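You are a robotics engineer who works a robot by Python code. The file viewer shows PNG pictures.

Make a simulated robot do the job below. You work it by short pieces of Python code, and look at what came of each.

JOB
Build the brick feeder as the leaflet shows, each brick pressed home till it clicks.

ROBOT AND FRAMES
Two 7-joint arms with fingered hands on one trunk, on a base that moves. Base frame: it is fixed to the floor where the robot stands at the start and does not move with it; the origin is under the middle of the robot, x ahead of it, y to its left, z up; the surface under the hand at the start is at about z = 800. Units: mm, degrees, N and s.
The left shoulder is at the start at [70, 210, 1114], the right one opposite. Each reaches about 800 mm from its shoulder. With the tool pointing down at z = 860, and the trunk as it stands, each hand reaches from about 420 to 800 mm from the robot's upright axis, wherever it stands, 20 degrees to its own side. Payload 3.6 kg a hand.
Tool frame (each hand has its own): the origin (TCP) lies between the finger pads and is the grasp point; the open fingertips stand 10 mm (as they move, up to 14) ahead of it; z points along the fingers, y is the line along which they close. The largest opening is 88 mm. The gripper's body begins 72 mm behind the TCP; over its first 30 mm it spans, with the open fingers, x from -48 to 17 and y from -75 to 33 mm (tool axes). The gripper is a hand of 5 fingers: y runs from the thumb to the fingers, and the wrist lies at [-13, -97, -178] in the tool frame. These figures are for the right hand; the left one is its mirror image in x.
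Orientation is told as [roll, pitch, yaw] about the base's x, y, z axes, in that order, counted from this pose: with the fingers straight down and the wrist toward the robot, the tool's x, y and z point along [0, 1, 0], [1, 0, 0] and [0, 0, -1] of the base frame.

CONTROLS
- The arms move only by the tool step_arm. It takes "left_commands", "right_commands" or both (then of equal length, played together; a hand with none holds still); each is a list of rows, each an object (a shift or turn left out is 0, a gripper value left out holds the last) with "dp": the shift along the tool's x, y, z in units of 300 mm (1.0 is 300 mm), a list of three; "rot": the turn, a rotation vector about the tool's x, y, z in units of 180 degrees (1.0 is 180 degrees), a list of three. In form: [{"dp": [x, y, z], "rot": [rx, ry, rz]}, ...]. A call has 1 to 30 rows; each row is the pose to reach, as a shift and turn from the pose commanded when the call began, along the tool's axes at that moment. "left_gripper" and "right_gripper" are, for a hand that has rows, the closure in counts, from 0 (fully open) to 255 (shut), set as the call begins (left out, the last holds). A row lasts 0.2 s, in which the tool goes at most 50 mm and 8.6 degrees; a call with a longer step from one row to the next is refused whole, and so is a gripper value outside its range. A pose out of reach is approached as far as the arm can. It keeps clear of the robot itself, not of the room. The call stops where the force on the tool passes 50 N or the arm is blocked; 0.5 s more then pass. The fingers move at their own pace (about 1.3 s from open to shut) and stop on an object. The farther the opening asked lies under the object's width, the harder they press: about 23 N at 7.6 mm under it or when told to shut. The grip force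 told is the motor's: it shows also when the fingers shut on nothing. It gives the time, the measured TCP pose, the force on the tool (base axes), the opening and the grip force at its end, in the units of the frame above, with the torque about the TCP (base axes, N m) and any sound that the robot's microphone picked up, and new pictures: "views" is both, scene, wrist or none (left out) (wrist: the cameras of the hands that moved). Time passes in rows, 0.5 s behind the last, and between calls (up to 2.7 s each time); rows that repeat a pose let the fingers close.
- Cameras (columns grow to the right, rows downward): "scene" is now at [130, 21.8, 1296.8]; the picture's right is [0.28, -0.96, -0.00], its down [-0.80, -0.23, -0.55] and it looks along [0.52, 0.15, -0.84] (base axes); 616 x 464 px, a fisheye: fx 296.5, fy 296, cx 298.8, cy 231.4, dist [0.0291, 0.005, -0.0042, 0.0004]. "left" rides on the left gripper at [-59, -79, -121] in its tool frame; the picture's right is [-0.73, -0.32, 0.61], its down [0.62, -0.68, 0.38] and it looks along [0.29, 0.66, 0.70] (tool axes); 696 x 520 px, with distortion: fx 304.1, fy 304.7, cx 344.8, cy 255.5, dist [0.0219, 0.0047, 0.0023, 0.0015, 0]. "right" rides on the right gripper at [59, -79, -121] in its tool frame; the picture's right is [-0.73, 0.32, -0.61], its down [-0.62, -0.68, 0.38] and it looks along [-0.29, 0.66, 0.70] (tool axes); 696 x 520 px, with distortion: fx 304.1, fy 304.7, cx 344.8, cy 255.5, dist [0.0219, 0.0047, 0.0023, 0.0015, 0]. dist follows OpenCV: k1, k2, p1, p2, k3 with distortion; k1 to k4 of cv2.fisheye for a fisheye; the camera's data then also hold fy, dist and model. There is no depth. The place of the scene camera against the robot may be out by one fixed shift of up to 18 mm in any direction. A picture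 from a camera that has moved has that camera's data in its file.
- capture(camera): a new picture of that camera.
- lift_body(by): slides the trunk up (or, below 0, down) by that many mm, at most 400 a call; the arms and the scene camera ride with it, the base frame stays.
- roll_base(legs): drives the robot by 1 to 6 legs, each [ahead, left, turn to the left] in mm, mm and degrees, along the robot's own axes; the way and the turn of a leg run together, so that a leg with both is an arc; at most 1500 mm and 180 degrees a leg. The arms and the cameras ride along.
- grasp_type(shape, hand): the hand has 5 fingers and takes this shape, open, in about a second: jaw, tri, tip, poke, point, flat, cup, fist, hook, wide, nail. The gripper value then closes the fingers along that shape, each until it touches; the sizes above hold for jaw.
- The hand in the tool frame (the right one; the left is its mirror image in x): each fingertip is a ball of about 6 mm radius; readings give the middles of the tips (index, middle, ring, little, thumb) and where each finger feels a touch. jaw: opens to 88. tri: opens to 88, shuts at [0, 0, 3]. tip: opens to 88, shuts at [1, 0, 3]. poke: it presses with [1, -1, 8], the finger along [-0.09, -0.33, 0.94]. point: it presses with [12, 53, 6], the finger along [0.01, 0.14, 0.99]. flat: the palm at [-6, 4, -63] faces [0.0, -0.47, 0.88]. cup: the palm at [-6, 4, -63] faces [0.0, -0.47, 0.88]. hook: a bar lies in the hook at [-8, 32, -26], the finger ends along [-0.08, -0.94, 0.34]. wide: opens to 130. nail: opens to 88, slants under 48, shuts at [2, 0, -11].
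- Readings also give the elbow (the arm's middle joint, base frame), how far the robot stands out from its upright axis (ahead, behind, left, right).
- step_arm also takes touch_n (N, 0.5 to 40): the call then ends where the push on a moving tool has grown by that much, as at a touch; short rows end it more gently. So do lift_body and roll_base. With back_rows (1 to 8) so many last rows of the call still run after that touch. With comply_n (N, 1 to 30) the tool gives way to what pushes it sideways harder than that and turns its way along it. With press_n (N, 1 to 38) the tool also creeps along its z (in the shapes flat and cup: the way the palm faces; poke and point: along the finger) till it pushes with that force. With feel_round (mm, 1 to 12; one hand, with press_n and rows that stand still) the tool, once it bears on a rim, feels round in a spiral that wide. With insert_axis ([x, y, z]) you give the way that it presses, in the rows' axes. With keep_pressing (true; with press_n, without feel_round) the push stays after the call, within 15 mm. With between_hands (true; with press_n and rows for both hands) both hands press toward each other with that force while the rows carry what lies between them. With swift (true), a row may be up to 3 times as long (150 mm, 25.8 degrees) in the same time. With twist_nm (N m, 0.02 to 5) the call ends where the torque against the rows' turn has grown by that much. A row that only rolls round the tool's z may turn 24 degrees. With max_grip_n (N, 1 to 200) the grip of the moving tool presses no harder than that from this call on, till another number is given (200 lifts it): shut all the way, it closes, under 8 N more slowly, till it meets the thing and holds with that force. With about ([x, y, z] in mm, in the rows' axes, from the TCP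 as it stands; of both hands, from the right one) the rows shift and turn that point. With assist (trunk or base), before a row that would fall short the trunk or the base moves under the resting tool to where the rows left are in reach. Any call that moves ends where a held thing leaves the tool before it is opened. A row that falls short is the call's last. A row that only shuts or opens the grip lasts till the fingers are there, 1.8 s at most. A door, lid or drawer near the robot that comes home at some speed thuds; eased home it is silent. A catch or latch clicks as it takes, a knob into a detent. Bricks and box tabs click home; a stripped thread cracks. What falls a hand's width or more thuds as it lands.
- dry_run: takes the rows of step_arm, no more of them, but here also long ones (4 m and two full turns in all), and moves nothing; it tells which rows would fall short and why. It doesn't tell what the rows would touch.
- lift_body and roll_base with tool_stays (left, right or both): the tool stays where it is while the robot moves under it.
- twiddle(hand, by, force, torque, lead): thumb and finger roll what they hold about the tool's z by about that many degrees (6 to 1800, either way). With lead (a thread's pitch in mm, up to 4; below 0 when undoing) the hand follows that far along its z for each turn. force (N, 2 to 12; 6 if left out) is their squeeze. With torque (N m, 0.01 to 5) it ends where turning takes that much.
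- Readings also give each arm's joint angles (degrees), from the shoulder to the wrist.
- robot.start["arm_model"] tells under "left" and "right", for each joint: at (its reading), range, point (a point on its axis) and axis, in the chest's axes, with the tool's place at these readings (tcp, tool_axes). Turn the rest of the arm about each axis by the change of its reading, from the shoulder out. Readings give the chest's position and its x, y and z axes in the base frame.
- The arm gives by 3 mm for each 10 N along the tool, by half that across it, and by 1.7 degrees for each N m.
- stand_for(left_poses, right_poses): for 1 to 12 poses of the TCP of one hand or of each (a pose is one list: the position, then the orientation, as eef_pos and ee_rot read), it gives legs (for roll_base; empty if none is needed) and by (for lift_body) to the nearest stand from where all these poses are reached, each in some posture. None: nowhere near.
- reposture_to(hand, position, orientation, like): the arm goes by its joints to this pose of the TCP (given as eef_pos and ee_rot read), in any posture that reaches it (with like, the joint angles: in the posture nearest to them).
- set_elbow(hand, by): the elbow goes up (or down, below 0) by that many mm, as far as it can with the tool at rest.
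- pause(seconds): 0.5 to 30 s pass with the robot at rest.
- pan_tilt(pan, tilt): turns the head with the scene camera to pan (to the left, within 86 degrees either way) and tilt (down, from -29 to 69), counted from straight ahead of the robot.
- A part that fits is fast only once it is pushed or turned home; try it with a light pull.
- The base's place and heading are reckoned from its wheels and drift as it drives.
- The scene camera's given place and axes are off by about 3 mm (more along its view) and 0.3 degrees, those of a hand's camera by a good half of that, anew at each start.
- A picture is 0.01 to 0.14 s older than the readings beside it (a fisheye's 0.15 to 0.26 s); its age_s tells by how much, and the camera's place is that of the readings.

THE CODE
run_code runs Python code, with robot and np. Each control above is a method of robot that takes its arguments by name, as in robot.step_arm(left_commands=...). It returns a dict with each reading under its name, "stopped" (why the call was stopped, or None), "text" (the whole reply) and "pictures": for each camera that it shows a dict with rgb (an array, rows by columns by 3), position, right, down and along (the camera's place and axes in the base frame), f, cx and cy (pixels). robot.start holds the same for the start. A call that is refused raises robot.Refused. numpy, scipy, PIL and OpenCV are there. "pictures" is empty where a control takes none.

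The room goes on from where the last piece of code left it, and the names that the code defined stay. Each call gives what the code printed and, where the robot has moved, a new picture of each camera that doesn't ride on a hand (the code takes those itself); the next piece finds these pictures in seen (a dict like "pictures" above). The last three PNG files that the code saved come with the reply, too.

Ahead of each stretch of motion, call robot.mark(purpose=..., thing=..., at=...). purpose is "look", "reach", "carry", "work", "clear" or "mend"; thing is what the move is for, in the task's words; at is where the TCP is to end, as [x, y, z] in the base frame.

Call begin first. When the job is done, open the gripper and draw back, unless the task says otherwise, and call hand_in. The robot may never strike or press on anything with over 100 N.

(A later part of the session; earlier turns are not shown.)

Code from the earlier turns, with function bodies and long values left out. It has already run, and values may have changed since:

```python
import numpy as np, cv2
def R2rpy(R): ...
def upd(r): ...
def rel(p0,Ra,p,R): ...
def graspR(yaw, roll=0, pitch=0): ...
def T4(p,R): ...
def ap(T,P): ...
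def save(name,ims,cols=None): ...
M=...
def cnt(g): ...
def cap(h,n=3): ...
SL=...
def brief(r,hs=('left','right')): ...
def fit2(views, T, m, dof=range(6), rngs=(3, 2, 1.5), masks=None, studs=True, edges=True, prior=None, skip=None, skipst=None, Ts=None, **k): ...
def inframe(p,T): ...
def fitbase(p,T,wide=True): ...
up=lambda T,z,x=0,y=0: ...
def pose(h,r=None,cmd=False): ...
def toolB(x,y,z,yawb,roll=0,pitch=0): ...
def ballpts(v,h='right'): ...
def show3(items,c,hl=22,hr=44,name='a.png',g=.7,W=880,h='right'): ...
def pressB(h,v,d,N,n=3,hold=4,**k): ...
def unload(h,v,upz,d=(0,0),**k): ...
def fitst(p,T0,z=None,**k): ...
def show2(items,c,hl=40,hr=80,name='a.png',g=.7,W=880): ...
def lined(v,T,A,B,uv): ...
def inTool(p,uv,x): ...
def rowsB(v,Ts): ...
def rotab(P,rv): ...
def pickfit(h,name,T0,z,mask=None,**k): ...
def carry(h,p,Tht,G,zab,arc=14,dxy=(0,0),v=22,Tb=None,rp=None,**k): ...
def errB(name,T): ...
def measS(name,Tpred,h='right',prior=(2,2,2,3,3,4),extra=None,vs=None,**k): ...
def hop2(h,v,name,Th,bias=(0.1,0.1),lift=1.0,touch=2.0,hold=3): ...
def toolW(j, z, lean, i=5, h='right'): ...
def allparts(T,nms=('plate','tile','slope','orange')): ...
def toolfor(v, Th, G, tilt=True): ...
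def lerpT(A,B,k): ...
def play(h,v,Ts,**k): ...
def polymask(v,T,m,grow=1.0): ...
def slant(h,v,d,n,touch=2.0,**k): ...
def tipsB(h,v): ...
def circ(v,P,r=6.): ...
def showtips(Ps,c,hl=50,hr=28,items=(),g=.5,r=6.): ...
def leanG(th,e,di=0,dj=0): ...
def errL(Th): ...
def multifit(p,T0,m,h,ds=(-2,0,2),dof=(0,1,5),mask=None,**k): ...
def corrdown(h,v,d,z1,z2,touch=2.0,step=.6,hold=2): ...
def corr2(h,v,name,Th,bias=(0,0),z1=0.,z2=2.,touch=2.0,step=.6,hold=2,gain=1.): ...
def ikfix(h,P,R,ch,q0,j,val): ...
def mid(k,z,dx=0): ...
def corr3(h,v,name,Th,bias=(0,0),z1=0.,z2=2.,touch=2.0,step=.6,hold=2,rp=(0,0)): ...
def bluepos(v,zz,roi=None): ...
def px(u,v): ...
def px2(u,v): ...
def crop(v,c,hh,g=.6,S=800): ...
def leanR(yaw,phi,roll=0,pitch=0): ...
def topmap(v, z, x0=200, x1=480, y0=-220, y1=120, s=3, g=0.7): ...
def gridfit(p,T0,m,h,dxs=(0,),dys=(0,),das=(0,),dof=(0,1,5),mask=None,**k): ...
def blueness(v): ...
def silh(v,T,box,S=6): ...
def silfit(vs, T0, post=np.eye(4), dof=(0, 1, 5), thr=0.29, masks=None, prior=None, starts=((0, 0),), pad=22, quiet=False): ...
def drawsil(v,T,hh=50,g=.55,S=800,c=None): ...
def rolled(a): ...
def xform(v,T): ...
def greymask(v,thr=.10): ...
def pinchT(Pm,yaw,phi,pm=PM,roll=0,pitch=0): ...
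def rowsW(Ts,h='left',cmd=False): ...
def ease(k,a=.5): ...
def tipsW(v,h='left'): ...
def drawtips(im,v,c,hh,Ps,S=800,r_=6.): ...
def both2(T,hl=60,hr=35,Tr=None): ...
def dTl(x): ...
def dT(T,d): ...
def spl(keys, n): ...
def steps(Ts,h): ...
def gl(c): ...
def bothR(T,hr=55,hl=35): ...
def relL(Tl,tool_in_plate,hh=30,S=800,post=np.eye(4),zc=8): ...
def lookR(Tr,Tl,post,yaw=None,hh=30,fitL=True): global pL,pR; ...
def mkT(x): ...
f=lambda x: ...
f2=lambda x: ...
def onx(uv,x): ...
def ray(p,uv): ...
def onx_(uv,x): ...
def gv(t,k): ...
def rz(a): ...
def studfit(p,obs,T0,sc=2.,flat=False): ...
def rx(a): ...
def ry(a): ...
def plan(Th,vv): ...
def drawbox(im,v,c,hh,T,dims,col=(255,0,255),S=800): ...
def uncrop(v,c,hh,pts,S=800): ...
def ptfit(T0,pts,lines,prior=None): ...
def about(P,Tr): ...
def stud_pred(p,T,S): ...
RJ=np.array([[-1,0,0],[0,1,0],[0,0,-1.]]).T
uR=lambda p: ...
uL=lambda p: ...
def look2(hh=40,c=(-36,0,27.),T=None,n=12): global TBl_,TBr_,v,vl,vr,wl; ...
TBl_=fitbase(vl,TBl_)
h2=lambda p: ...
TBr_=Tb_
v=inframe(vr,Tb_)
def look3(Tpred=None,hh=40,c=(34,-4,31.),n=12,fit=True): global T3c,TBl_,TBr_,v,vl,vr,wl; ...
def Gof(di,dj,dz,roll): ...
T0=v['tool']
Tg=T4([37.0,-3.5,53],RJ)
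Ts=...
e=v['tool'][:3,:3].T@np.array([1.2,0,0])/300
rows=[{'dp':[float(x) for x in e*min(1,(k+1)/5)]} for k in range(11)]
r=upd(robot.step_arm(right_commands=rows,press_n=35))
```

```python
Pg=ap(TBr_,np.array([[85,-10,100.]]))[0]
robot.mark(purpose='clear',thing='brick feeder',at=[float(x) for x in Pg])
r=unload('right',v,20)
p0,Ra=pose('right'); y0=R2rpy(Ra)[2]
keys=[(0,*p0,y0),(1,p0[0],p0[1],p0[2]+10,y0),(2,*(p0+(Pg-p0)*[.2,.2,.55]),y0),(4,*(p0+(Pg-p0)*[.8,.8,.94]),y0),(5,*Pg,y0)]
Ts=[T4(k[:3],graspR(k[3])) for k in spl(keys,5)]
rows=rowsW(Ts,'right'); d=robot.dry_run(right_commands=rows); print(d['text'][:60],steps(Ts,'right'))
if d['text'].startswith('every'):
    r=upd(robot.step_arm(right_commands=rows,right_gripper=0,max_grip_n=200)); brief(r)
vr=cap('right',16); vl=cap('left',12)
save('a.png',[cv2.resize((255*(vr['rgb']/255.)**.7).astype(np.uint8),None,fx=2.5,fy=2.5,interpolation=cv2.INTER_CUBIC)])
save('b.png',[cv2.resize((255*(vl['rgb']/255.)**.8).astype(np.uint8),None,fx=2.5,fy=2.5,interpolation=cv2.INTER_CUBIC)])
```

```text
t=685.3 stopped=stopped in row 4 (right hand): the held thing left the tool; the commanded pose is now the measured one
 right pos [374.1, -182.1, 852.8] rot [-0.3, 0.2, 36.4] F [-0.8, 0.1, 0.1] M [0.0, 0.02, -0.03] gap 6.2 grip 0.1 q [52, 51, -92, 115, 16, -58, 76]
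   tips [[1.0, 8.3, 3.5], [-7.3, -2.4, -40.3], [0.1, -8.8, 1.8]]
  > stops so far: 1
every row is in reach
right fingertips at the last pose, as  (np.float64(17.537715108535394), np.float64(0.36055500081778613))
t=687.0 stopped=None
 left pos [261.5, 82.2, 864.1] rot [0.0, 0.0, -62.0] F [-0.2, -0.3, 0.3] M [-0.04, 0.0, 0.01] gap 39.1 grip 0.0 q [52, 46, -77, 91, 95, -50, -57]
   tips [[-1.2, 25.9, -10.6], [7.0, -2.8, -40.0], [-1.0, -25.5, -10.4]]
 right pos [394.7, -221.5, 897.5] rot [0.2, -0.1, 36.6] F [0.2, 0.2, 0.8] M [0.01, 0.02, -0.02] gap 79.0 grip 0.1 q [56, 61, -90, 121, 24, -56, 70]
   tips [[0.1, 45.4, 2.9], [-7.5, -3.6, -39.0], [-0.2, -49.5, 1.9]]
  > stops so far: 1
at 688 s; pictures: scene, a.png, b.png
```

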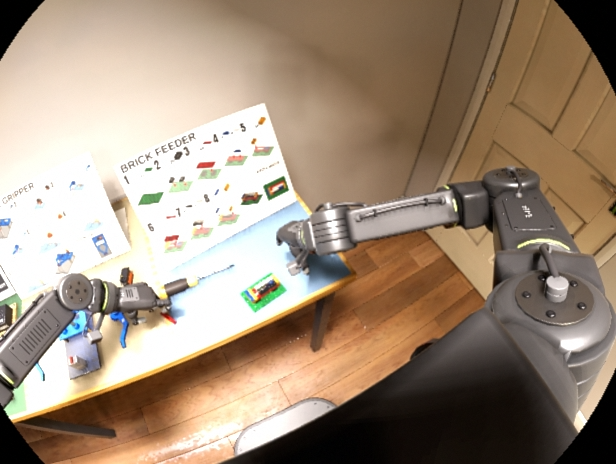

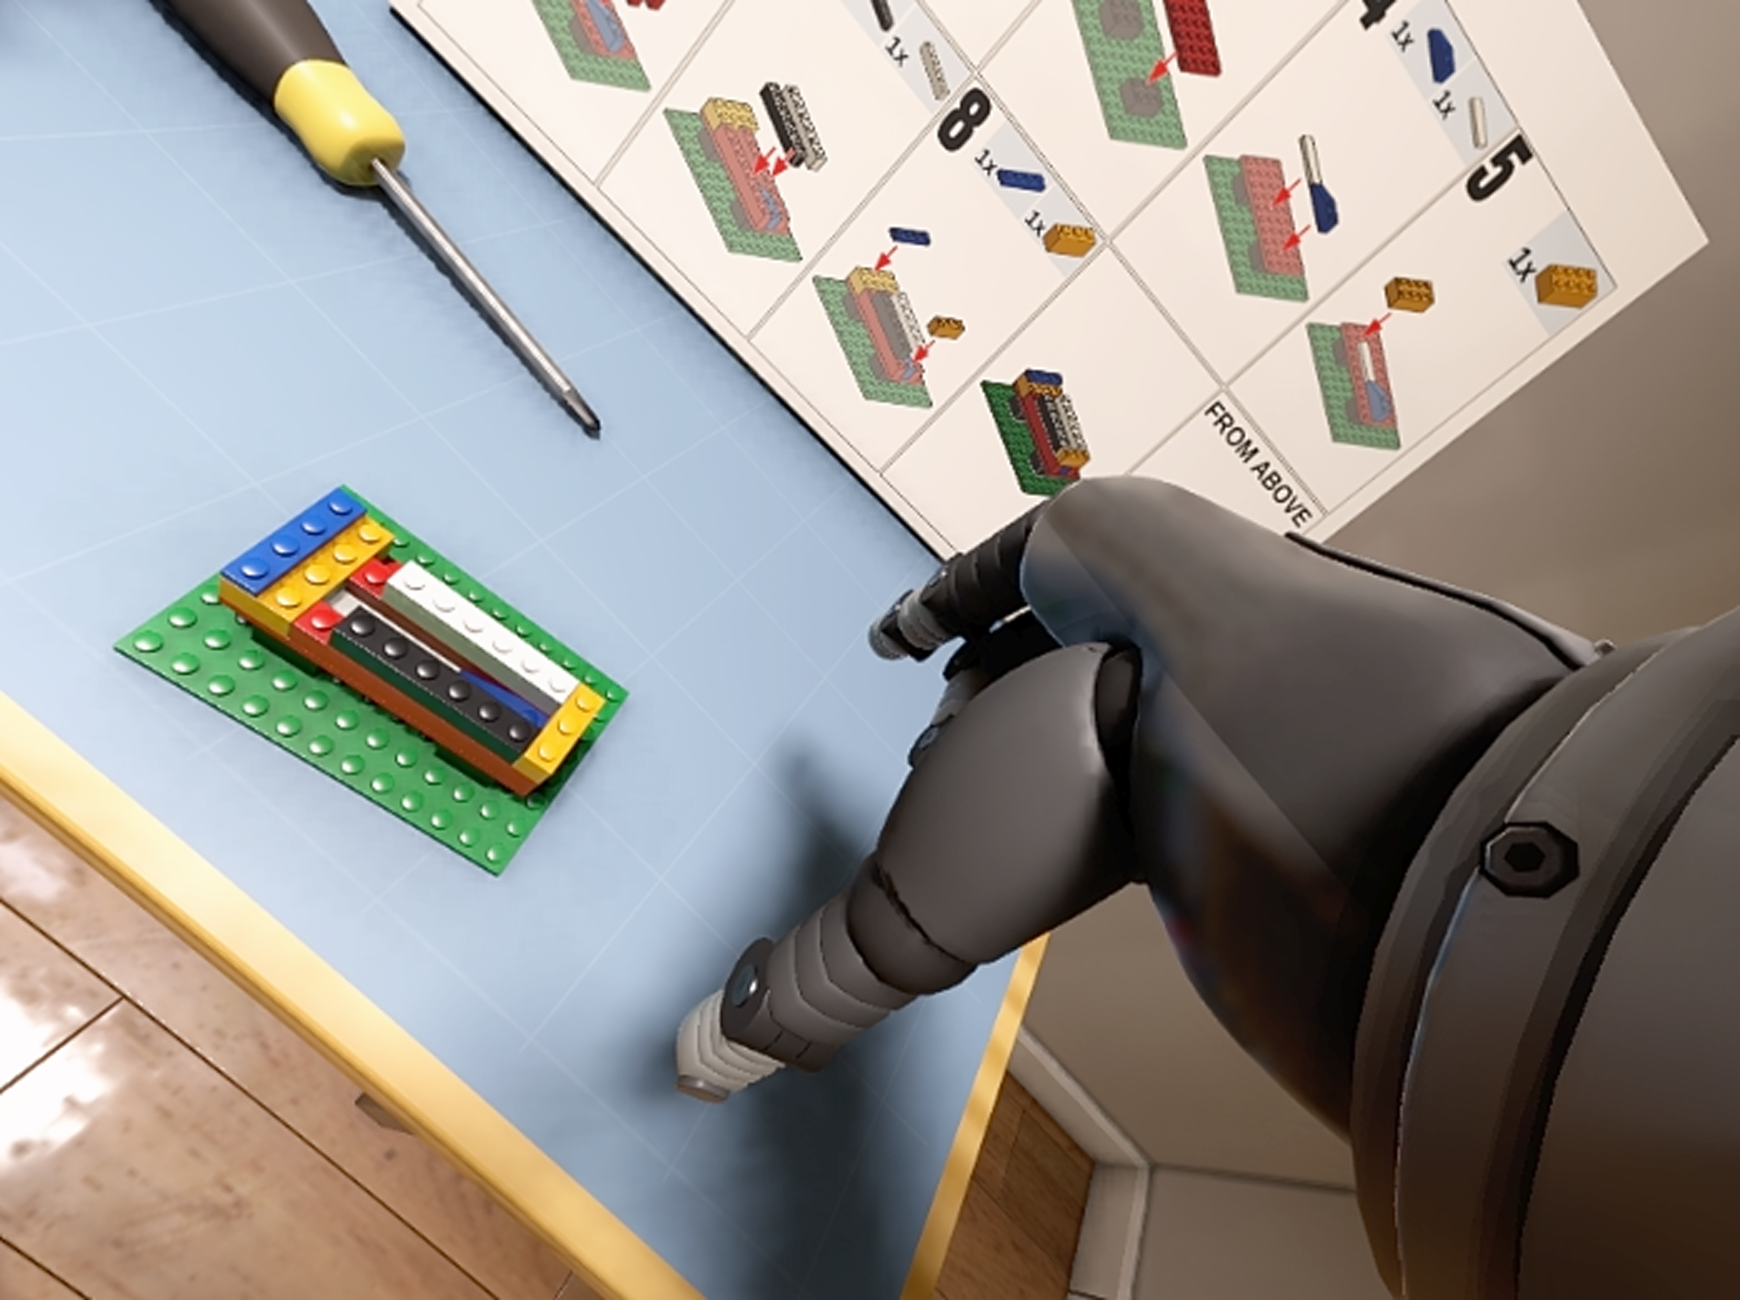

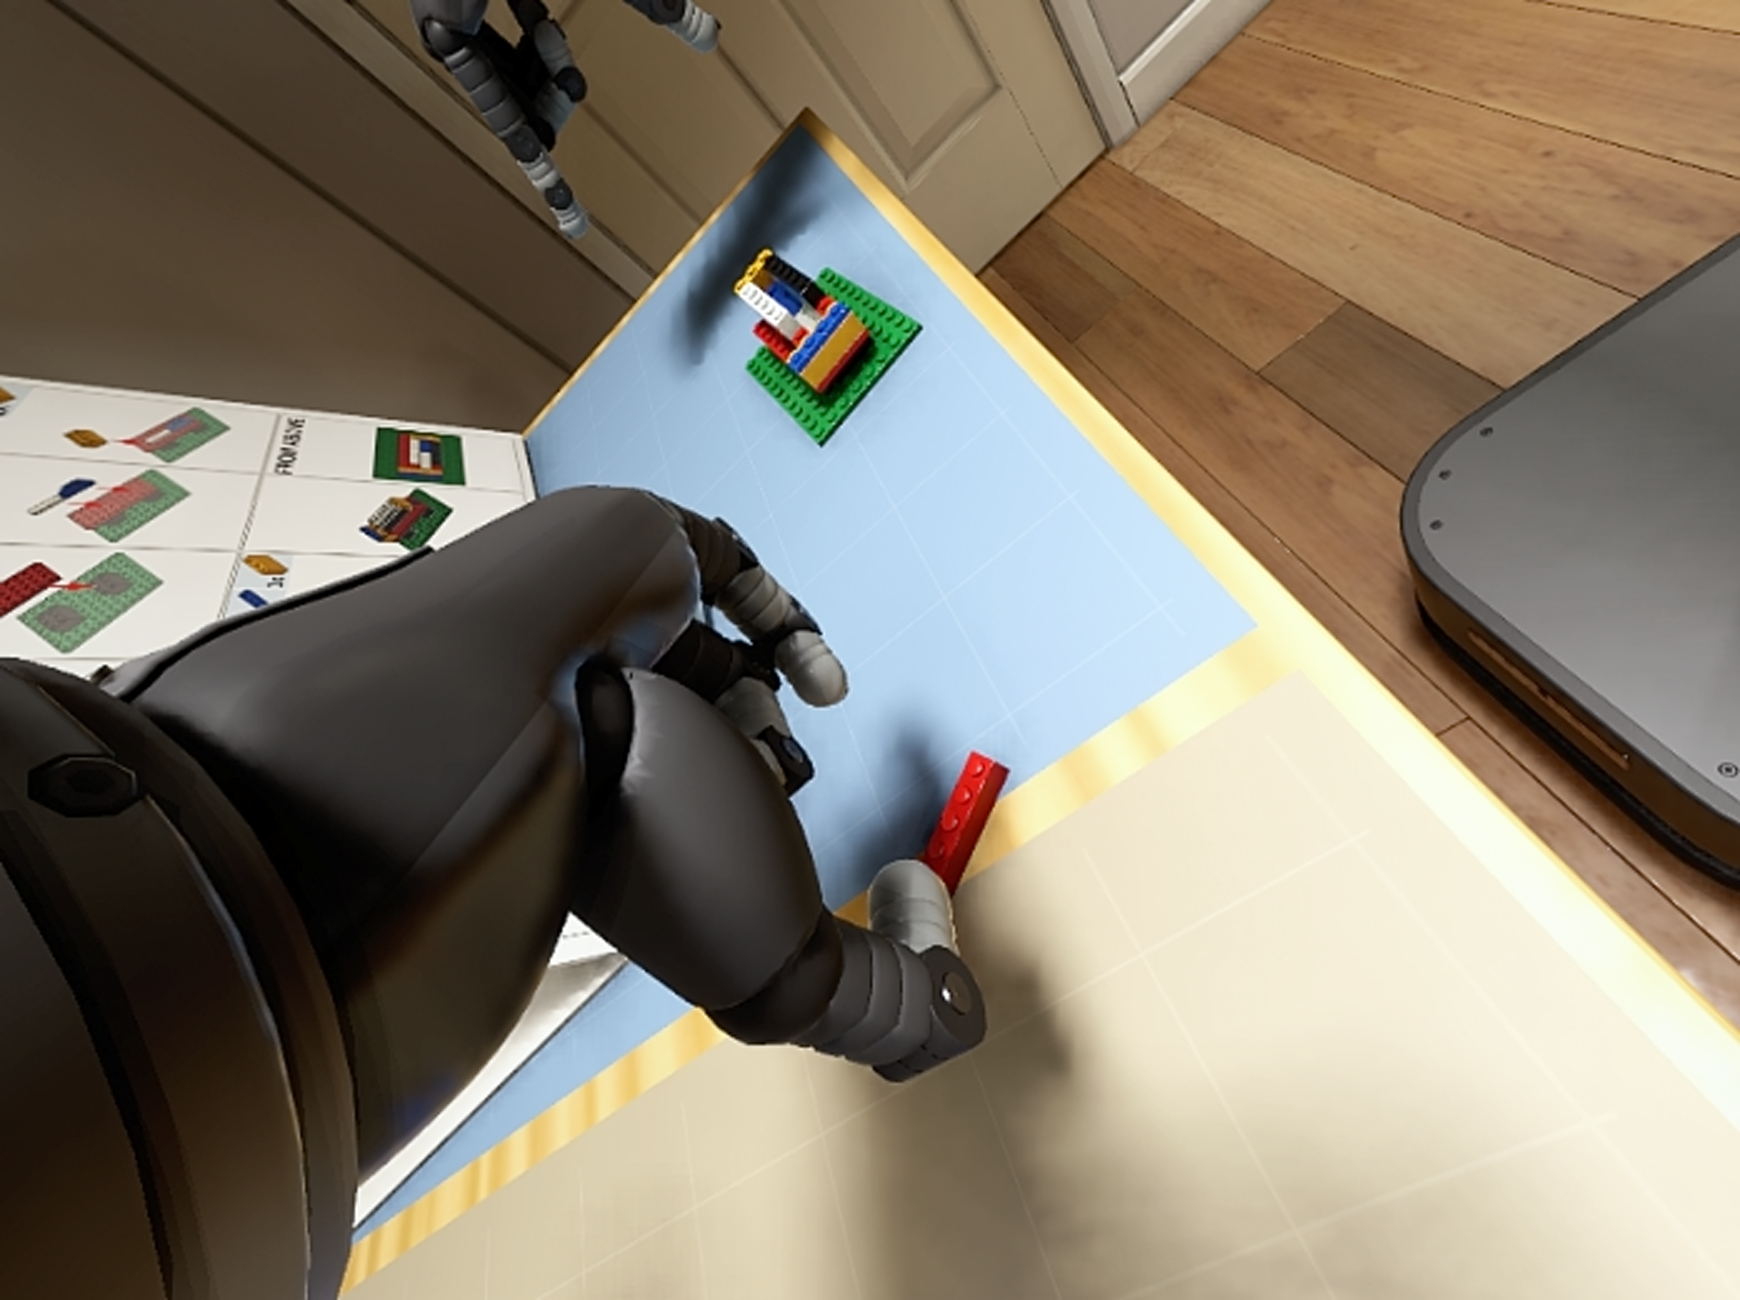

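```python
vl=cap('left',24); vr=cap('right',16)
TBr_=fitbase(vr,TBr_); v=inframe(vr,TBr_); TBl_=fitbase(vl,TBl_); wl=inframe(vl,TBl_)
for k in ['blue','or3','black6','white','orange']:
    T_,e=fit2([v,wl],SL[k],M[k],dof=(0,1,2,5),rngs=(1.5,1.2)); print(k,errB(k,T_),e)
# rectify the top-view panel by its green base's corners
g=(vl['rgb'][165:200,143:192]).astype(int)
src=np.float32([[376,426],[459,431],[465,487],[373,480]])/2.5-.3
W,H=960,640
Hm=cv2.getPerspectiveTransform(np.float32([[W+20,20],[W+20,H+20],[20,H+20],[20,20]]),src)
A=cv2.warpPerspective((255*(vl['rgb']/255.)**.65).astype(np.uint8),Hm,(W+40,H+40),flags=cv2.INTER_CUBIC|cv2.WARP_INVERSE_MAP)
B=np.zeros_like(A); B[:]=230
def R_(x0,x1,y0,y1,col): cv2.rectangle(B,(int(500+x0*10),int(340-y1*10)),(int(500+x1*10),int(340-y0*10)),col,-1); cv2.rectangle(B,(int(500+x0*10),int(340-y1*10)),(int(500+x1*10),int(340-y0*10)),(0,0,0),1)
R_(-48,48,-32,32,(30,130,60))
for k,col in [('plate',(190,30,30)),('tile',(240,240,240)),('slope',(30,60,170)),('orange',(230,160,30)),('redN',(200,30,30)),('redF',(200,30,30)),('black6',(40,40,40)),('white',(250,250,250)),('blue',(30,70,190)),('or3',(235,165,30))]:
    P_=ap(SL[k],np.array([[-M[k]['l']/2,-M[k]['w']/2,0],[M[k]['l']/2,M[k]['w']/2,0]])); R_(P_[:,0].min(),P_[:,0].max(),P_[:,1].min(),P_[:,1].max(),col)
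for x in range(-48,49,8): cv2.line(A,(500+x*10,20),(500+x*10,40),(255,0,255),1)
save('a.png',[A,B])
a=cv2.resize((255*(vr['rgb'][135:205,380:450]/255.)**.65).astype(np.uint8),(900,900),interpolation=cv2.INTER_CUBIC)
save('b.png',[a,crop(v,np.array([0,0,15.]),115,.6,900)[0]])
```

```text
base right [ 353.71 -148.92  799.38    0.03   -0.01  -53.29] (0.12, 491)
base left [ 356.8  -152.08  801.13   -0.04   -0.23  -53.21] (0.1, 527)
blue [0.13 0.15 0.11 0.   0.   0.25] (0.17, 160)
or3 [0.34 0.   0.26 0.   0.   0.09] (0.14, 136)
black6 [ 0.28  0.08  0.07  0.    0.   -0.2 ] (0.2, 240)
white [ 0.25  0.16  0.09  0.    0.   -0.13] (0.11, 236)
orange [-0.84  0.06 -0.11  0.    0.    0.29] (0.29, 226)
at 691 s; pictures: a.png, b.png
```

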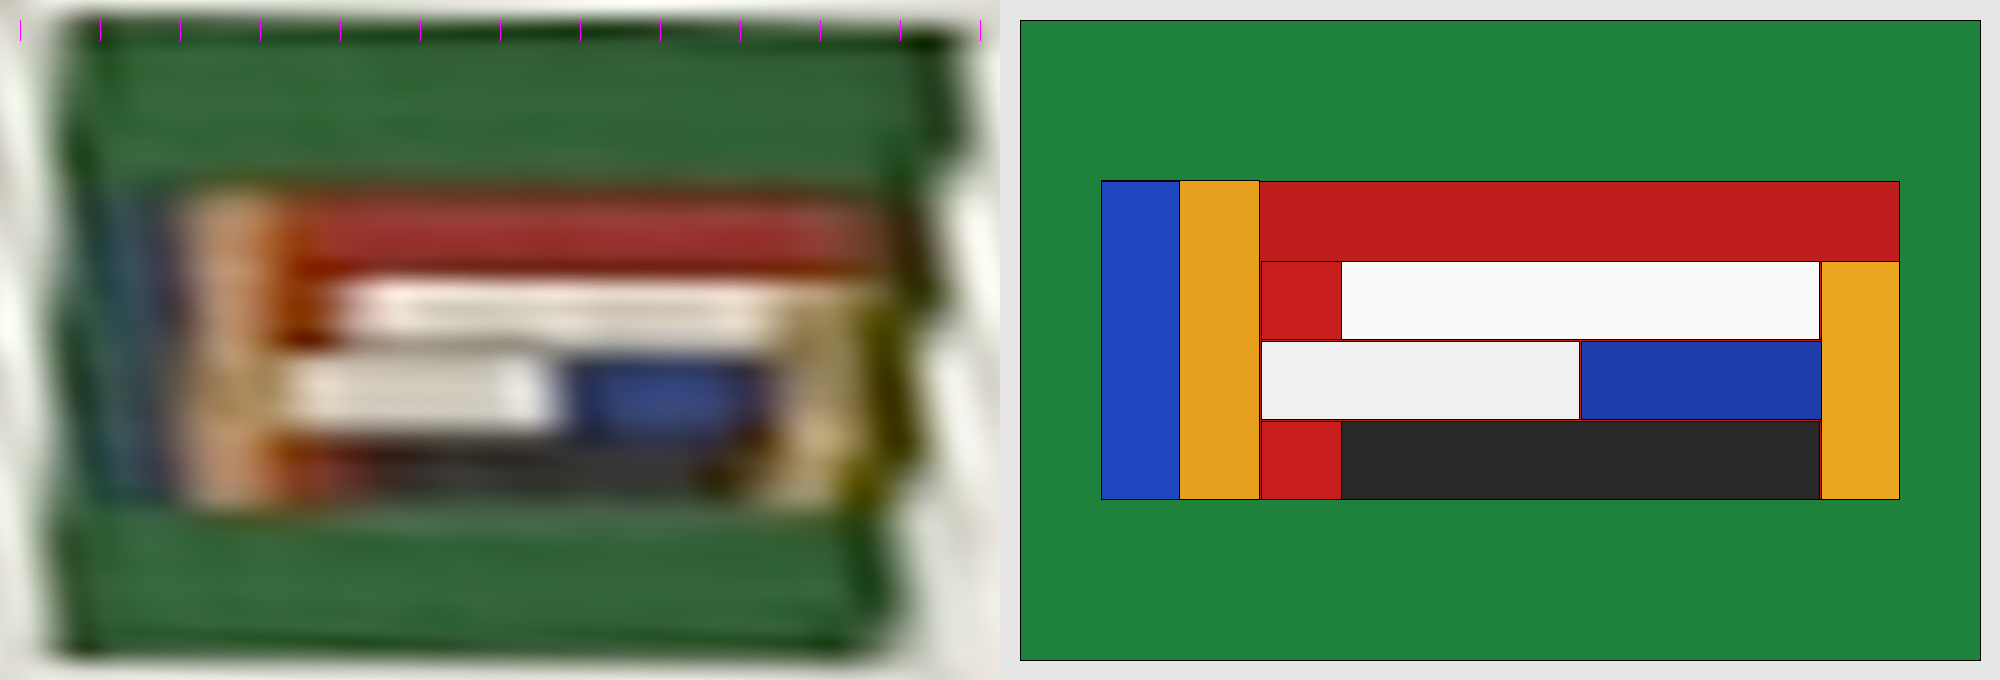

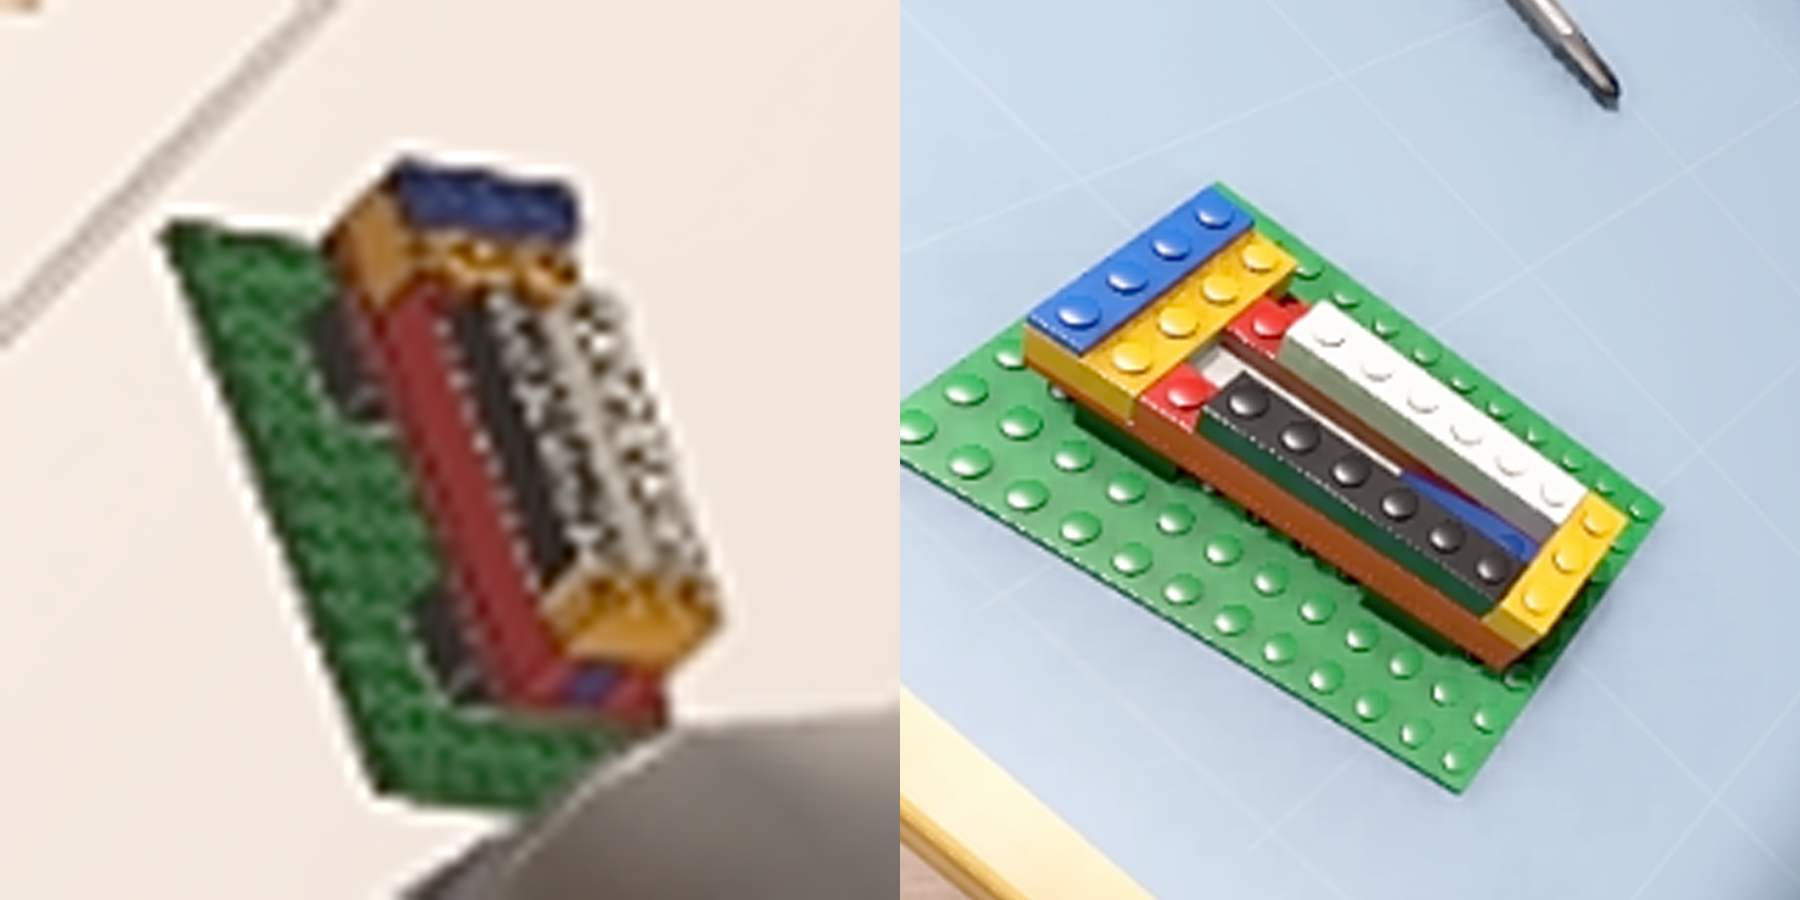

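```python
pl,Rl=pose('left'); pr,Rr=pose('right')
dl=np.array([-20,-5,60.]); dr=np.array([-8,-10,45.])
L=[rel(pl,Rl,pl+dl*k,Rl) for k in (.15,.45,.78,.95,1)]; Rw=[rel(pr,Rr,pr+dr*k,Rr) for k in (.15,.45,.78,.95,1)]
d=robot.dry_run(left_commands=L,right_commands=Rw); print(d['text'][:80])
if d['text'].startswith('every'):
    robot.mark(purpose='clear',thing='brick feeder',at=[float(x) for x in pr+dr])
    r=upd(robot.step_arm(left_commands=L,right_commands=Rw,left_gripper=0,right_gripper=0)); brief(r)
sc=robot.capture(camera='scene')['pictures']['scene']; vr=cap('right',6); vl=cap('left',6)
save('a.png',[cv2.resize(sc['rgb'],None,fx=2.6,fy=2.6,interpolation=cv2.INTER_CUBIC)])
save('b.png',[cv2.resize((255*(p['rgb']/255.)**.8).astype(np.uint8),None,fx=1.4,fy=1.4,interpolation=cv2.INTER_CUBIC) for p in (vl,vr)])
s0_=robot.start['pictures']['scene']['rgb']
save('c.png',[cv2.resize(s0_,None,fx=2.6,fy=2.6,interpolation=cv2.INTER_CUBIC)])
```

```text
every row is in reach
left fingertips at the last pose, as now bent (base frame)
t=695.0 stopped=None
 left pos [239.2, 76.6, 923.9] rot [0.0, 0.0, -62.0] F [0.4, 0.2, 0.4] M [0.04, 0.01, -0.03] gap 83.9 grip 0.0 q [55, 53, -75, 104, 94, -54, -49]
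   tips [[0.4, 46.4, 3.3], [7.0, -2.8, -40.0], [0.4, -49.7, 1.6]]
 right pos [386.8, -233.2, 943.5] rot [0.2, 0.0, 36.4] F [-0.4, 0.7, -1.1] M [0.0, 0.01, -0.01] gap 79.0 grip 0.0 q [61, 66, -89, 129, 29, -59, 68]
   tips [[0.1, 45.4, 2.9], [-7.5, -3.6, -39.0], [-0.2, -49.5, 1.9]]
  > stops so far: 1
at 695 s; pictures: scene, a.png, b.png, c.png
```

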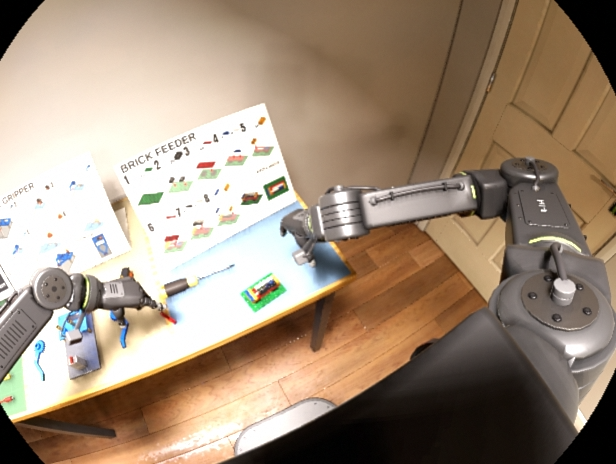

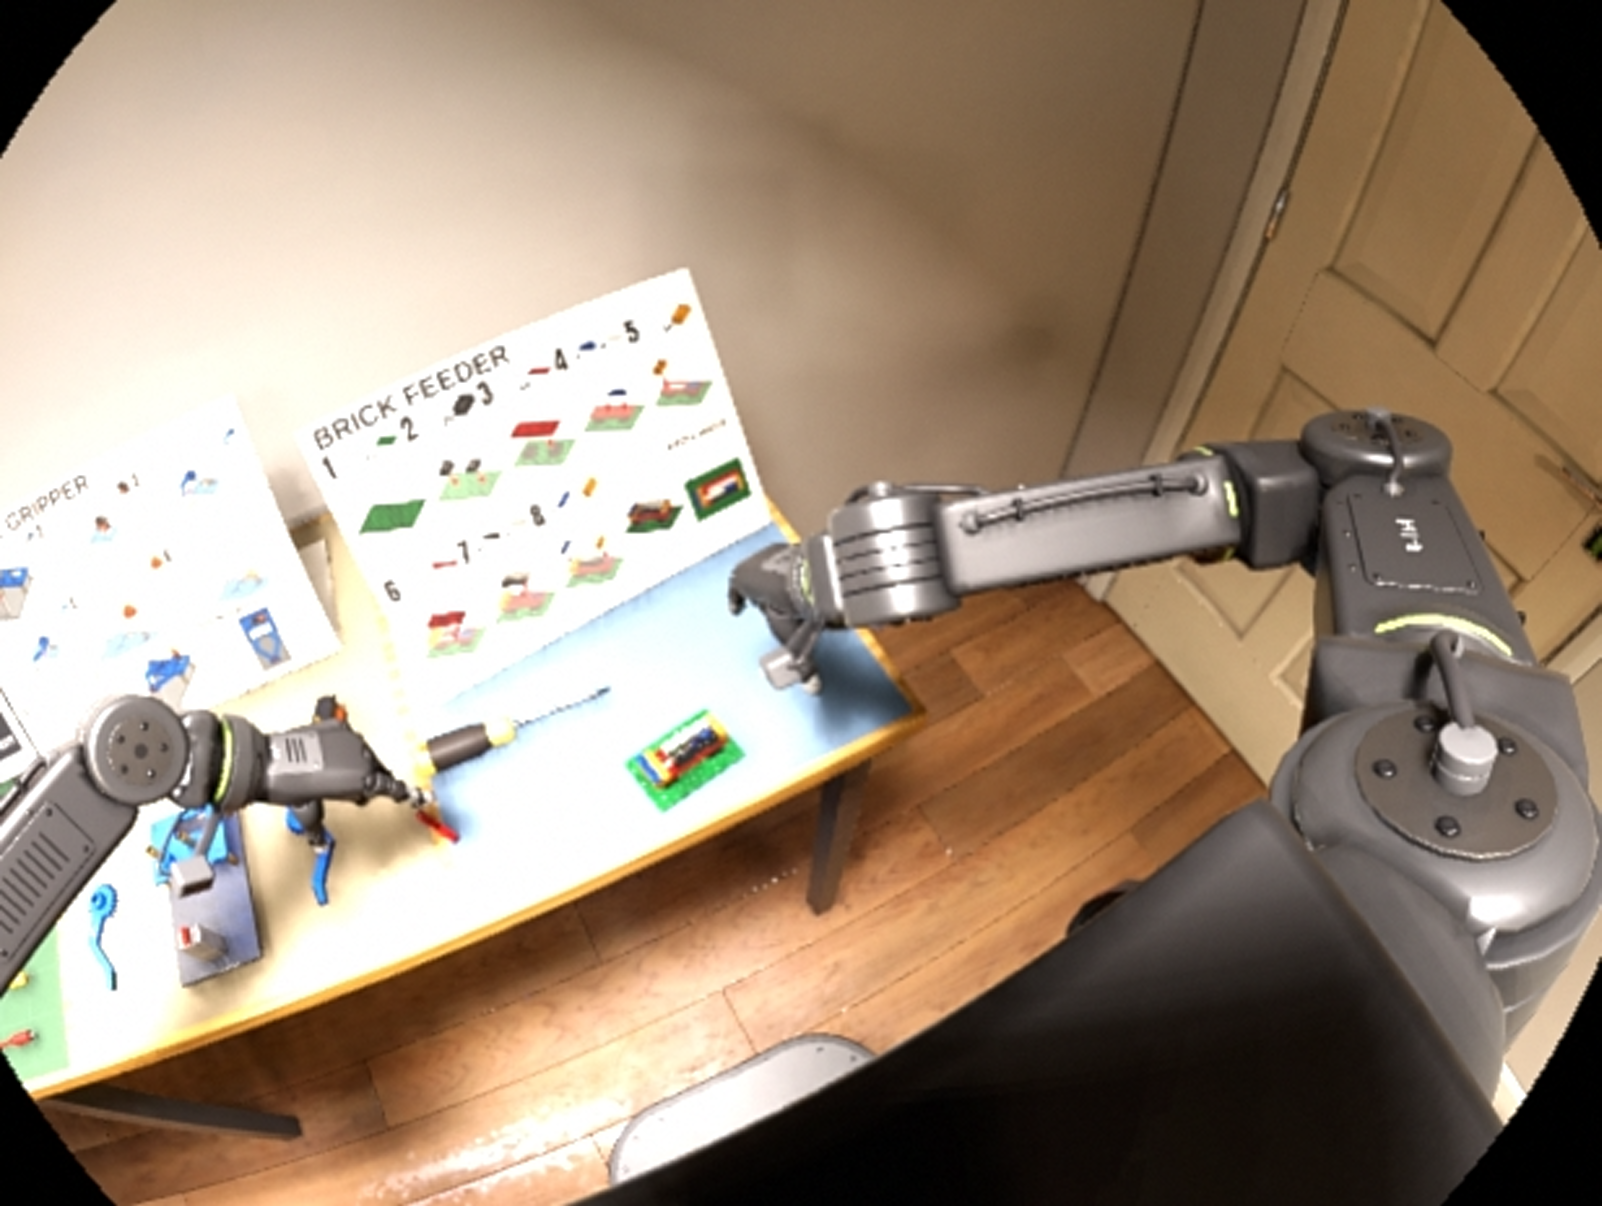

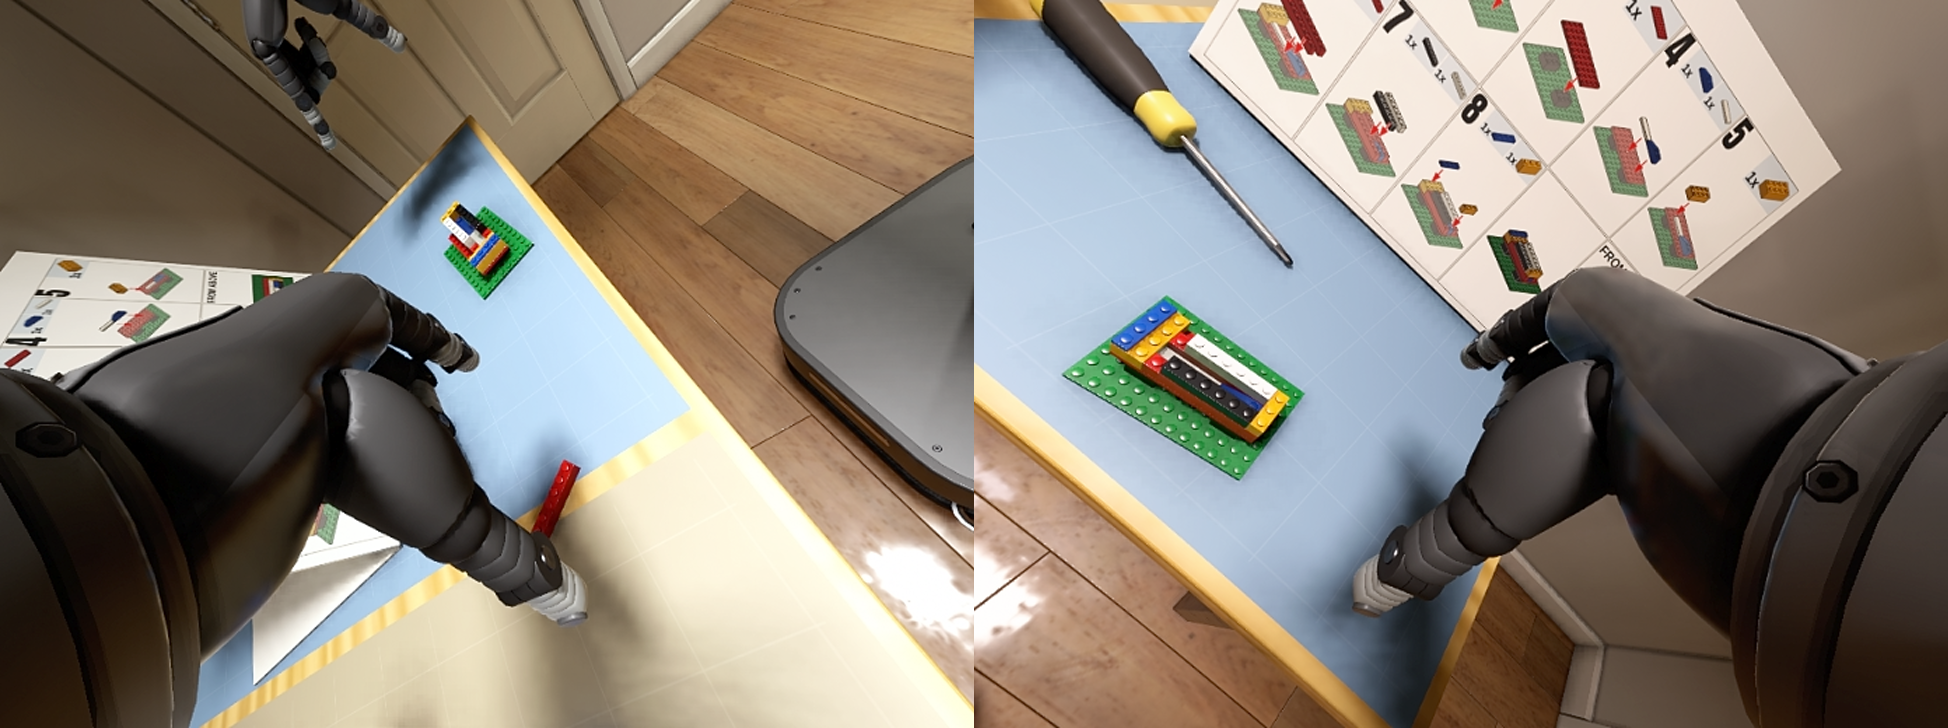

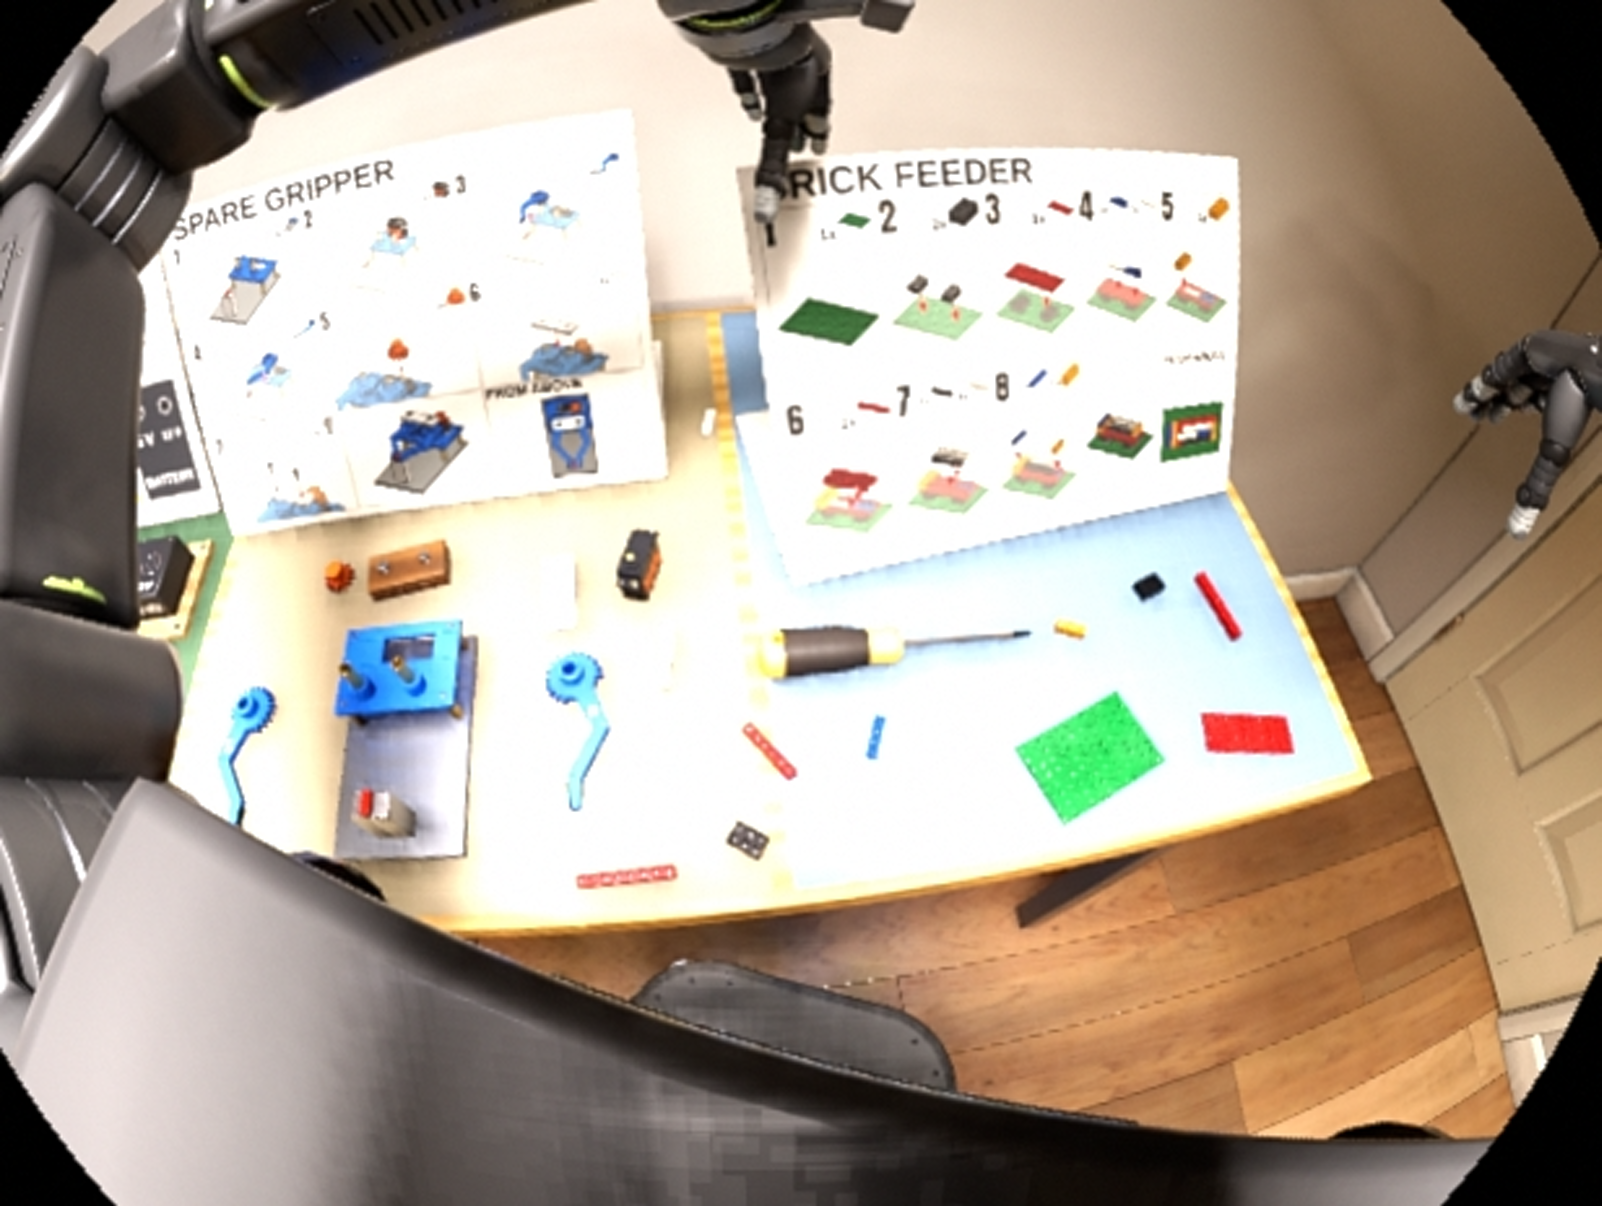

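Request:
hand_in()

```text
Handed in.
```

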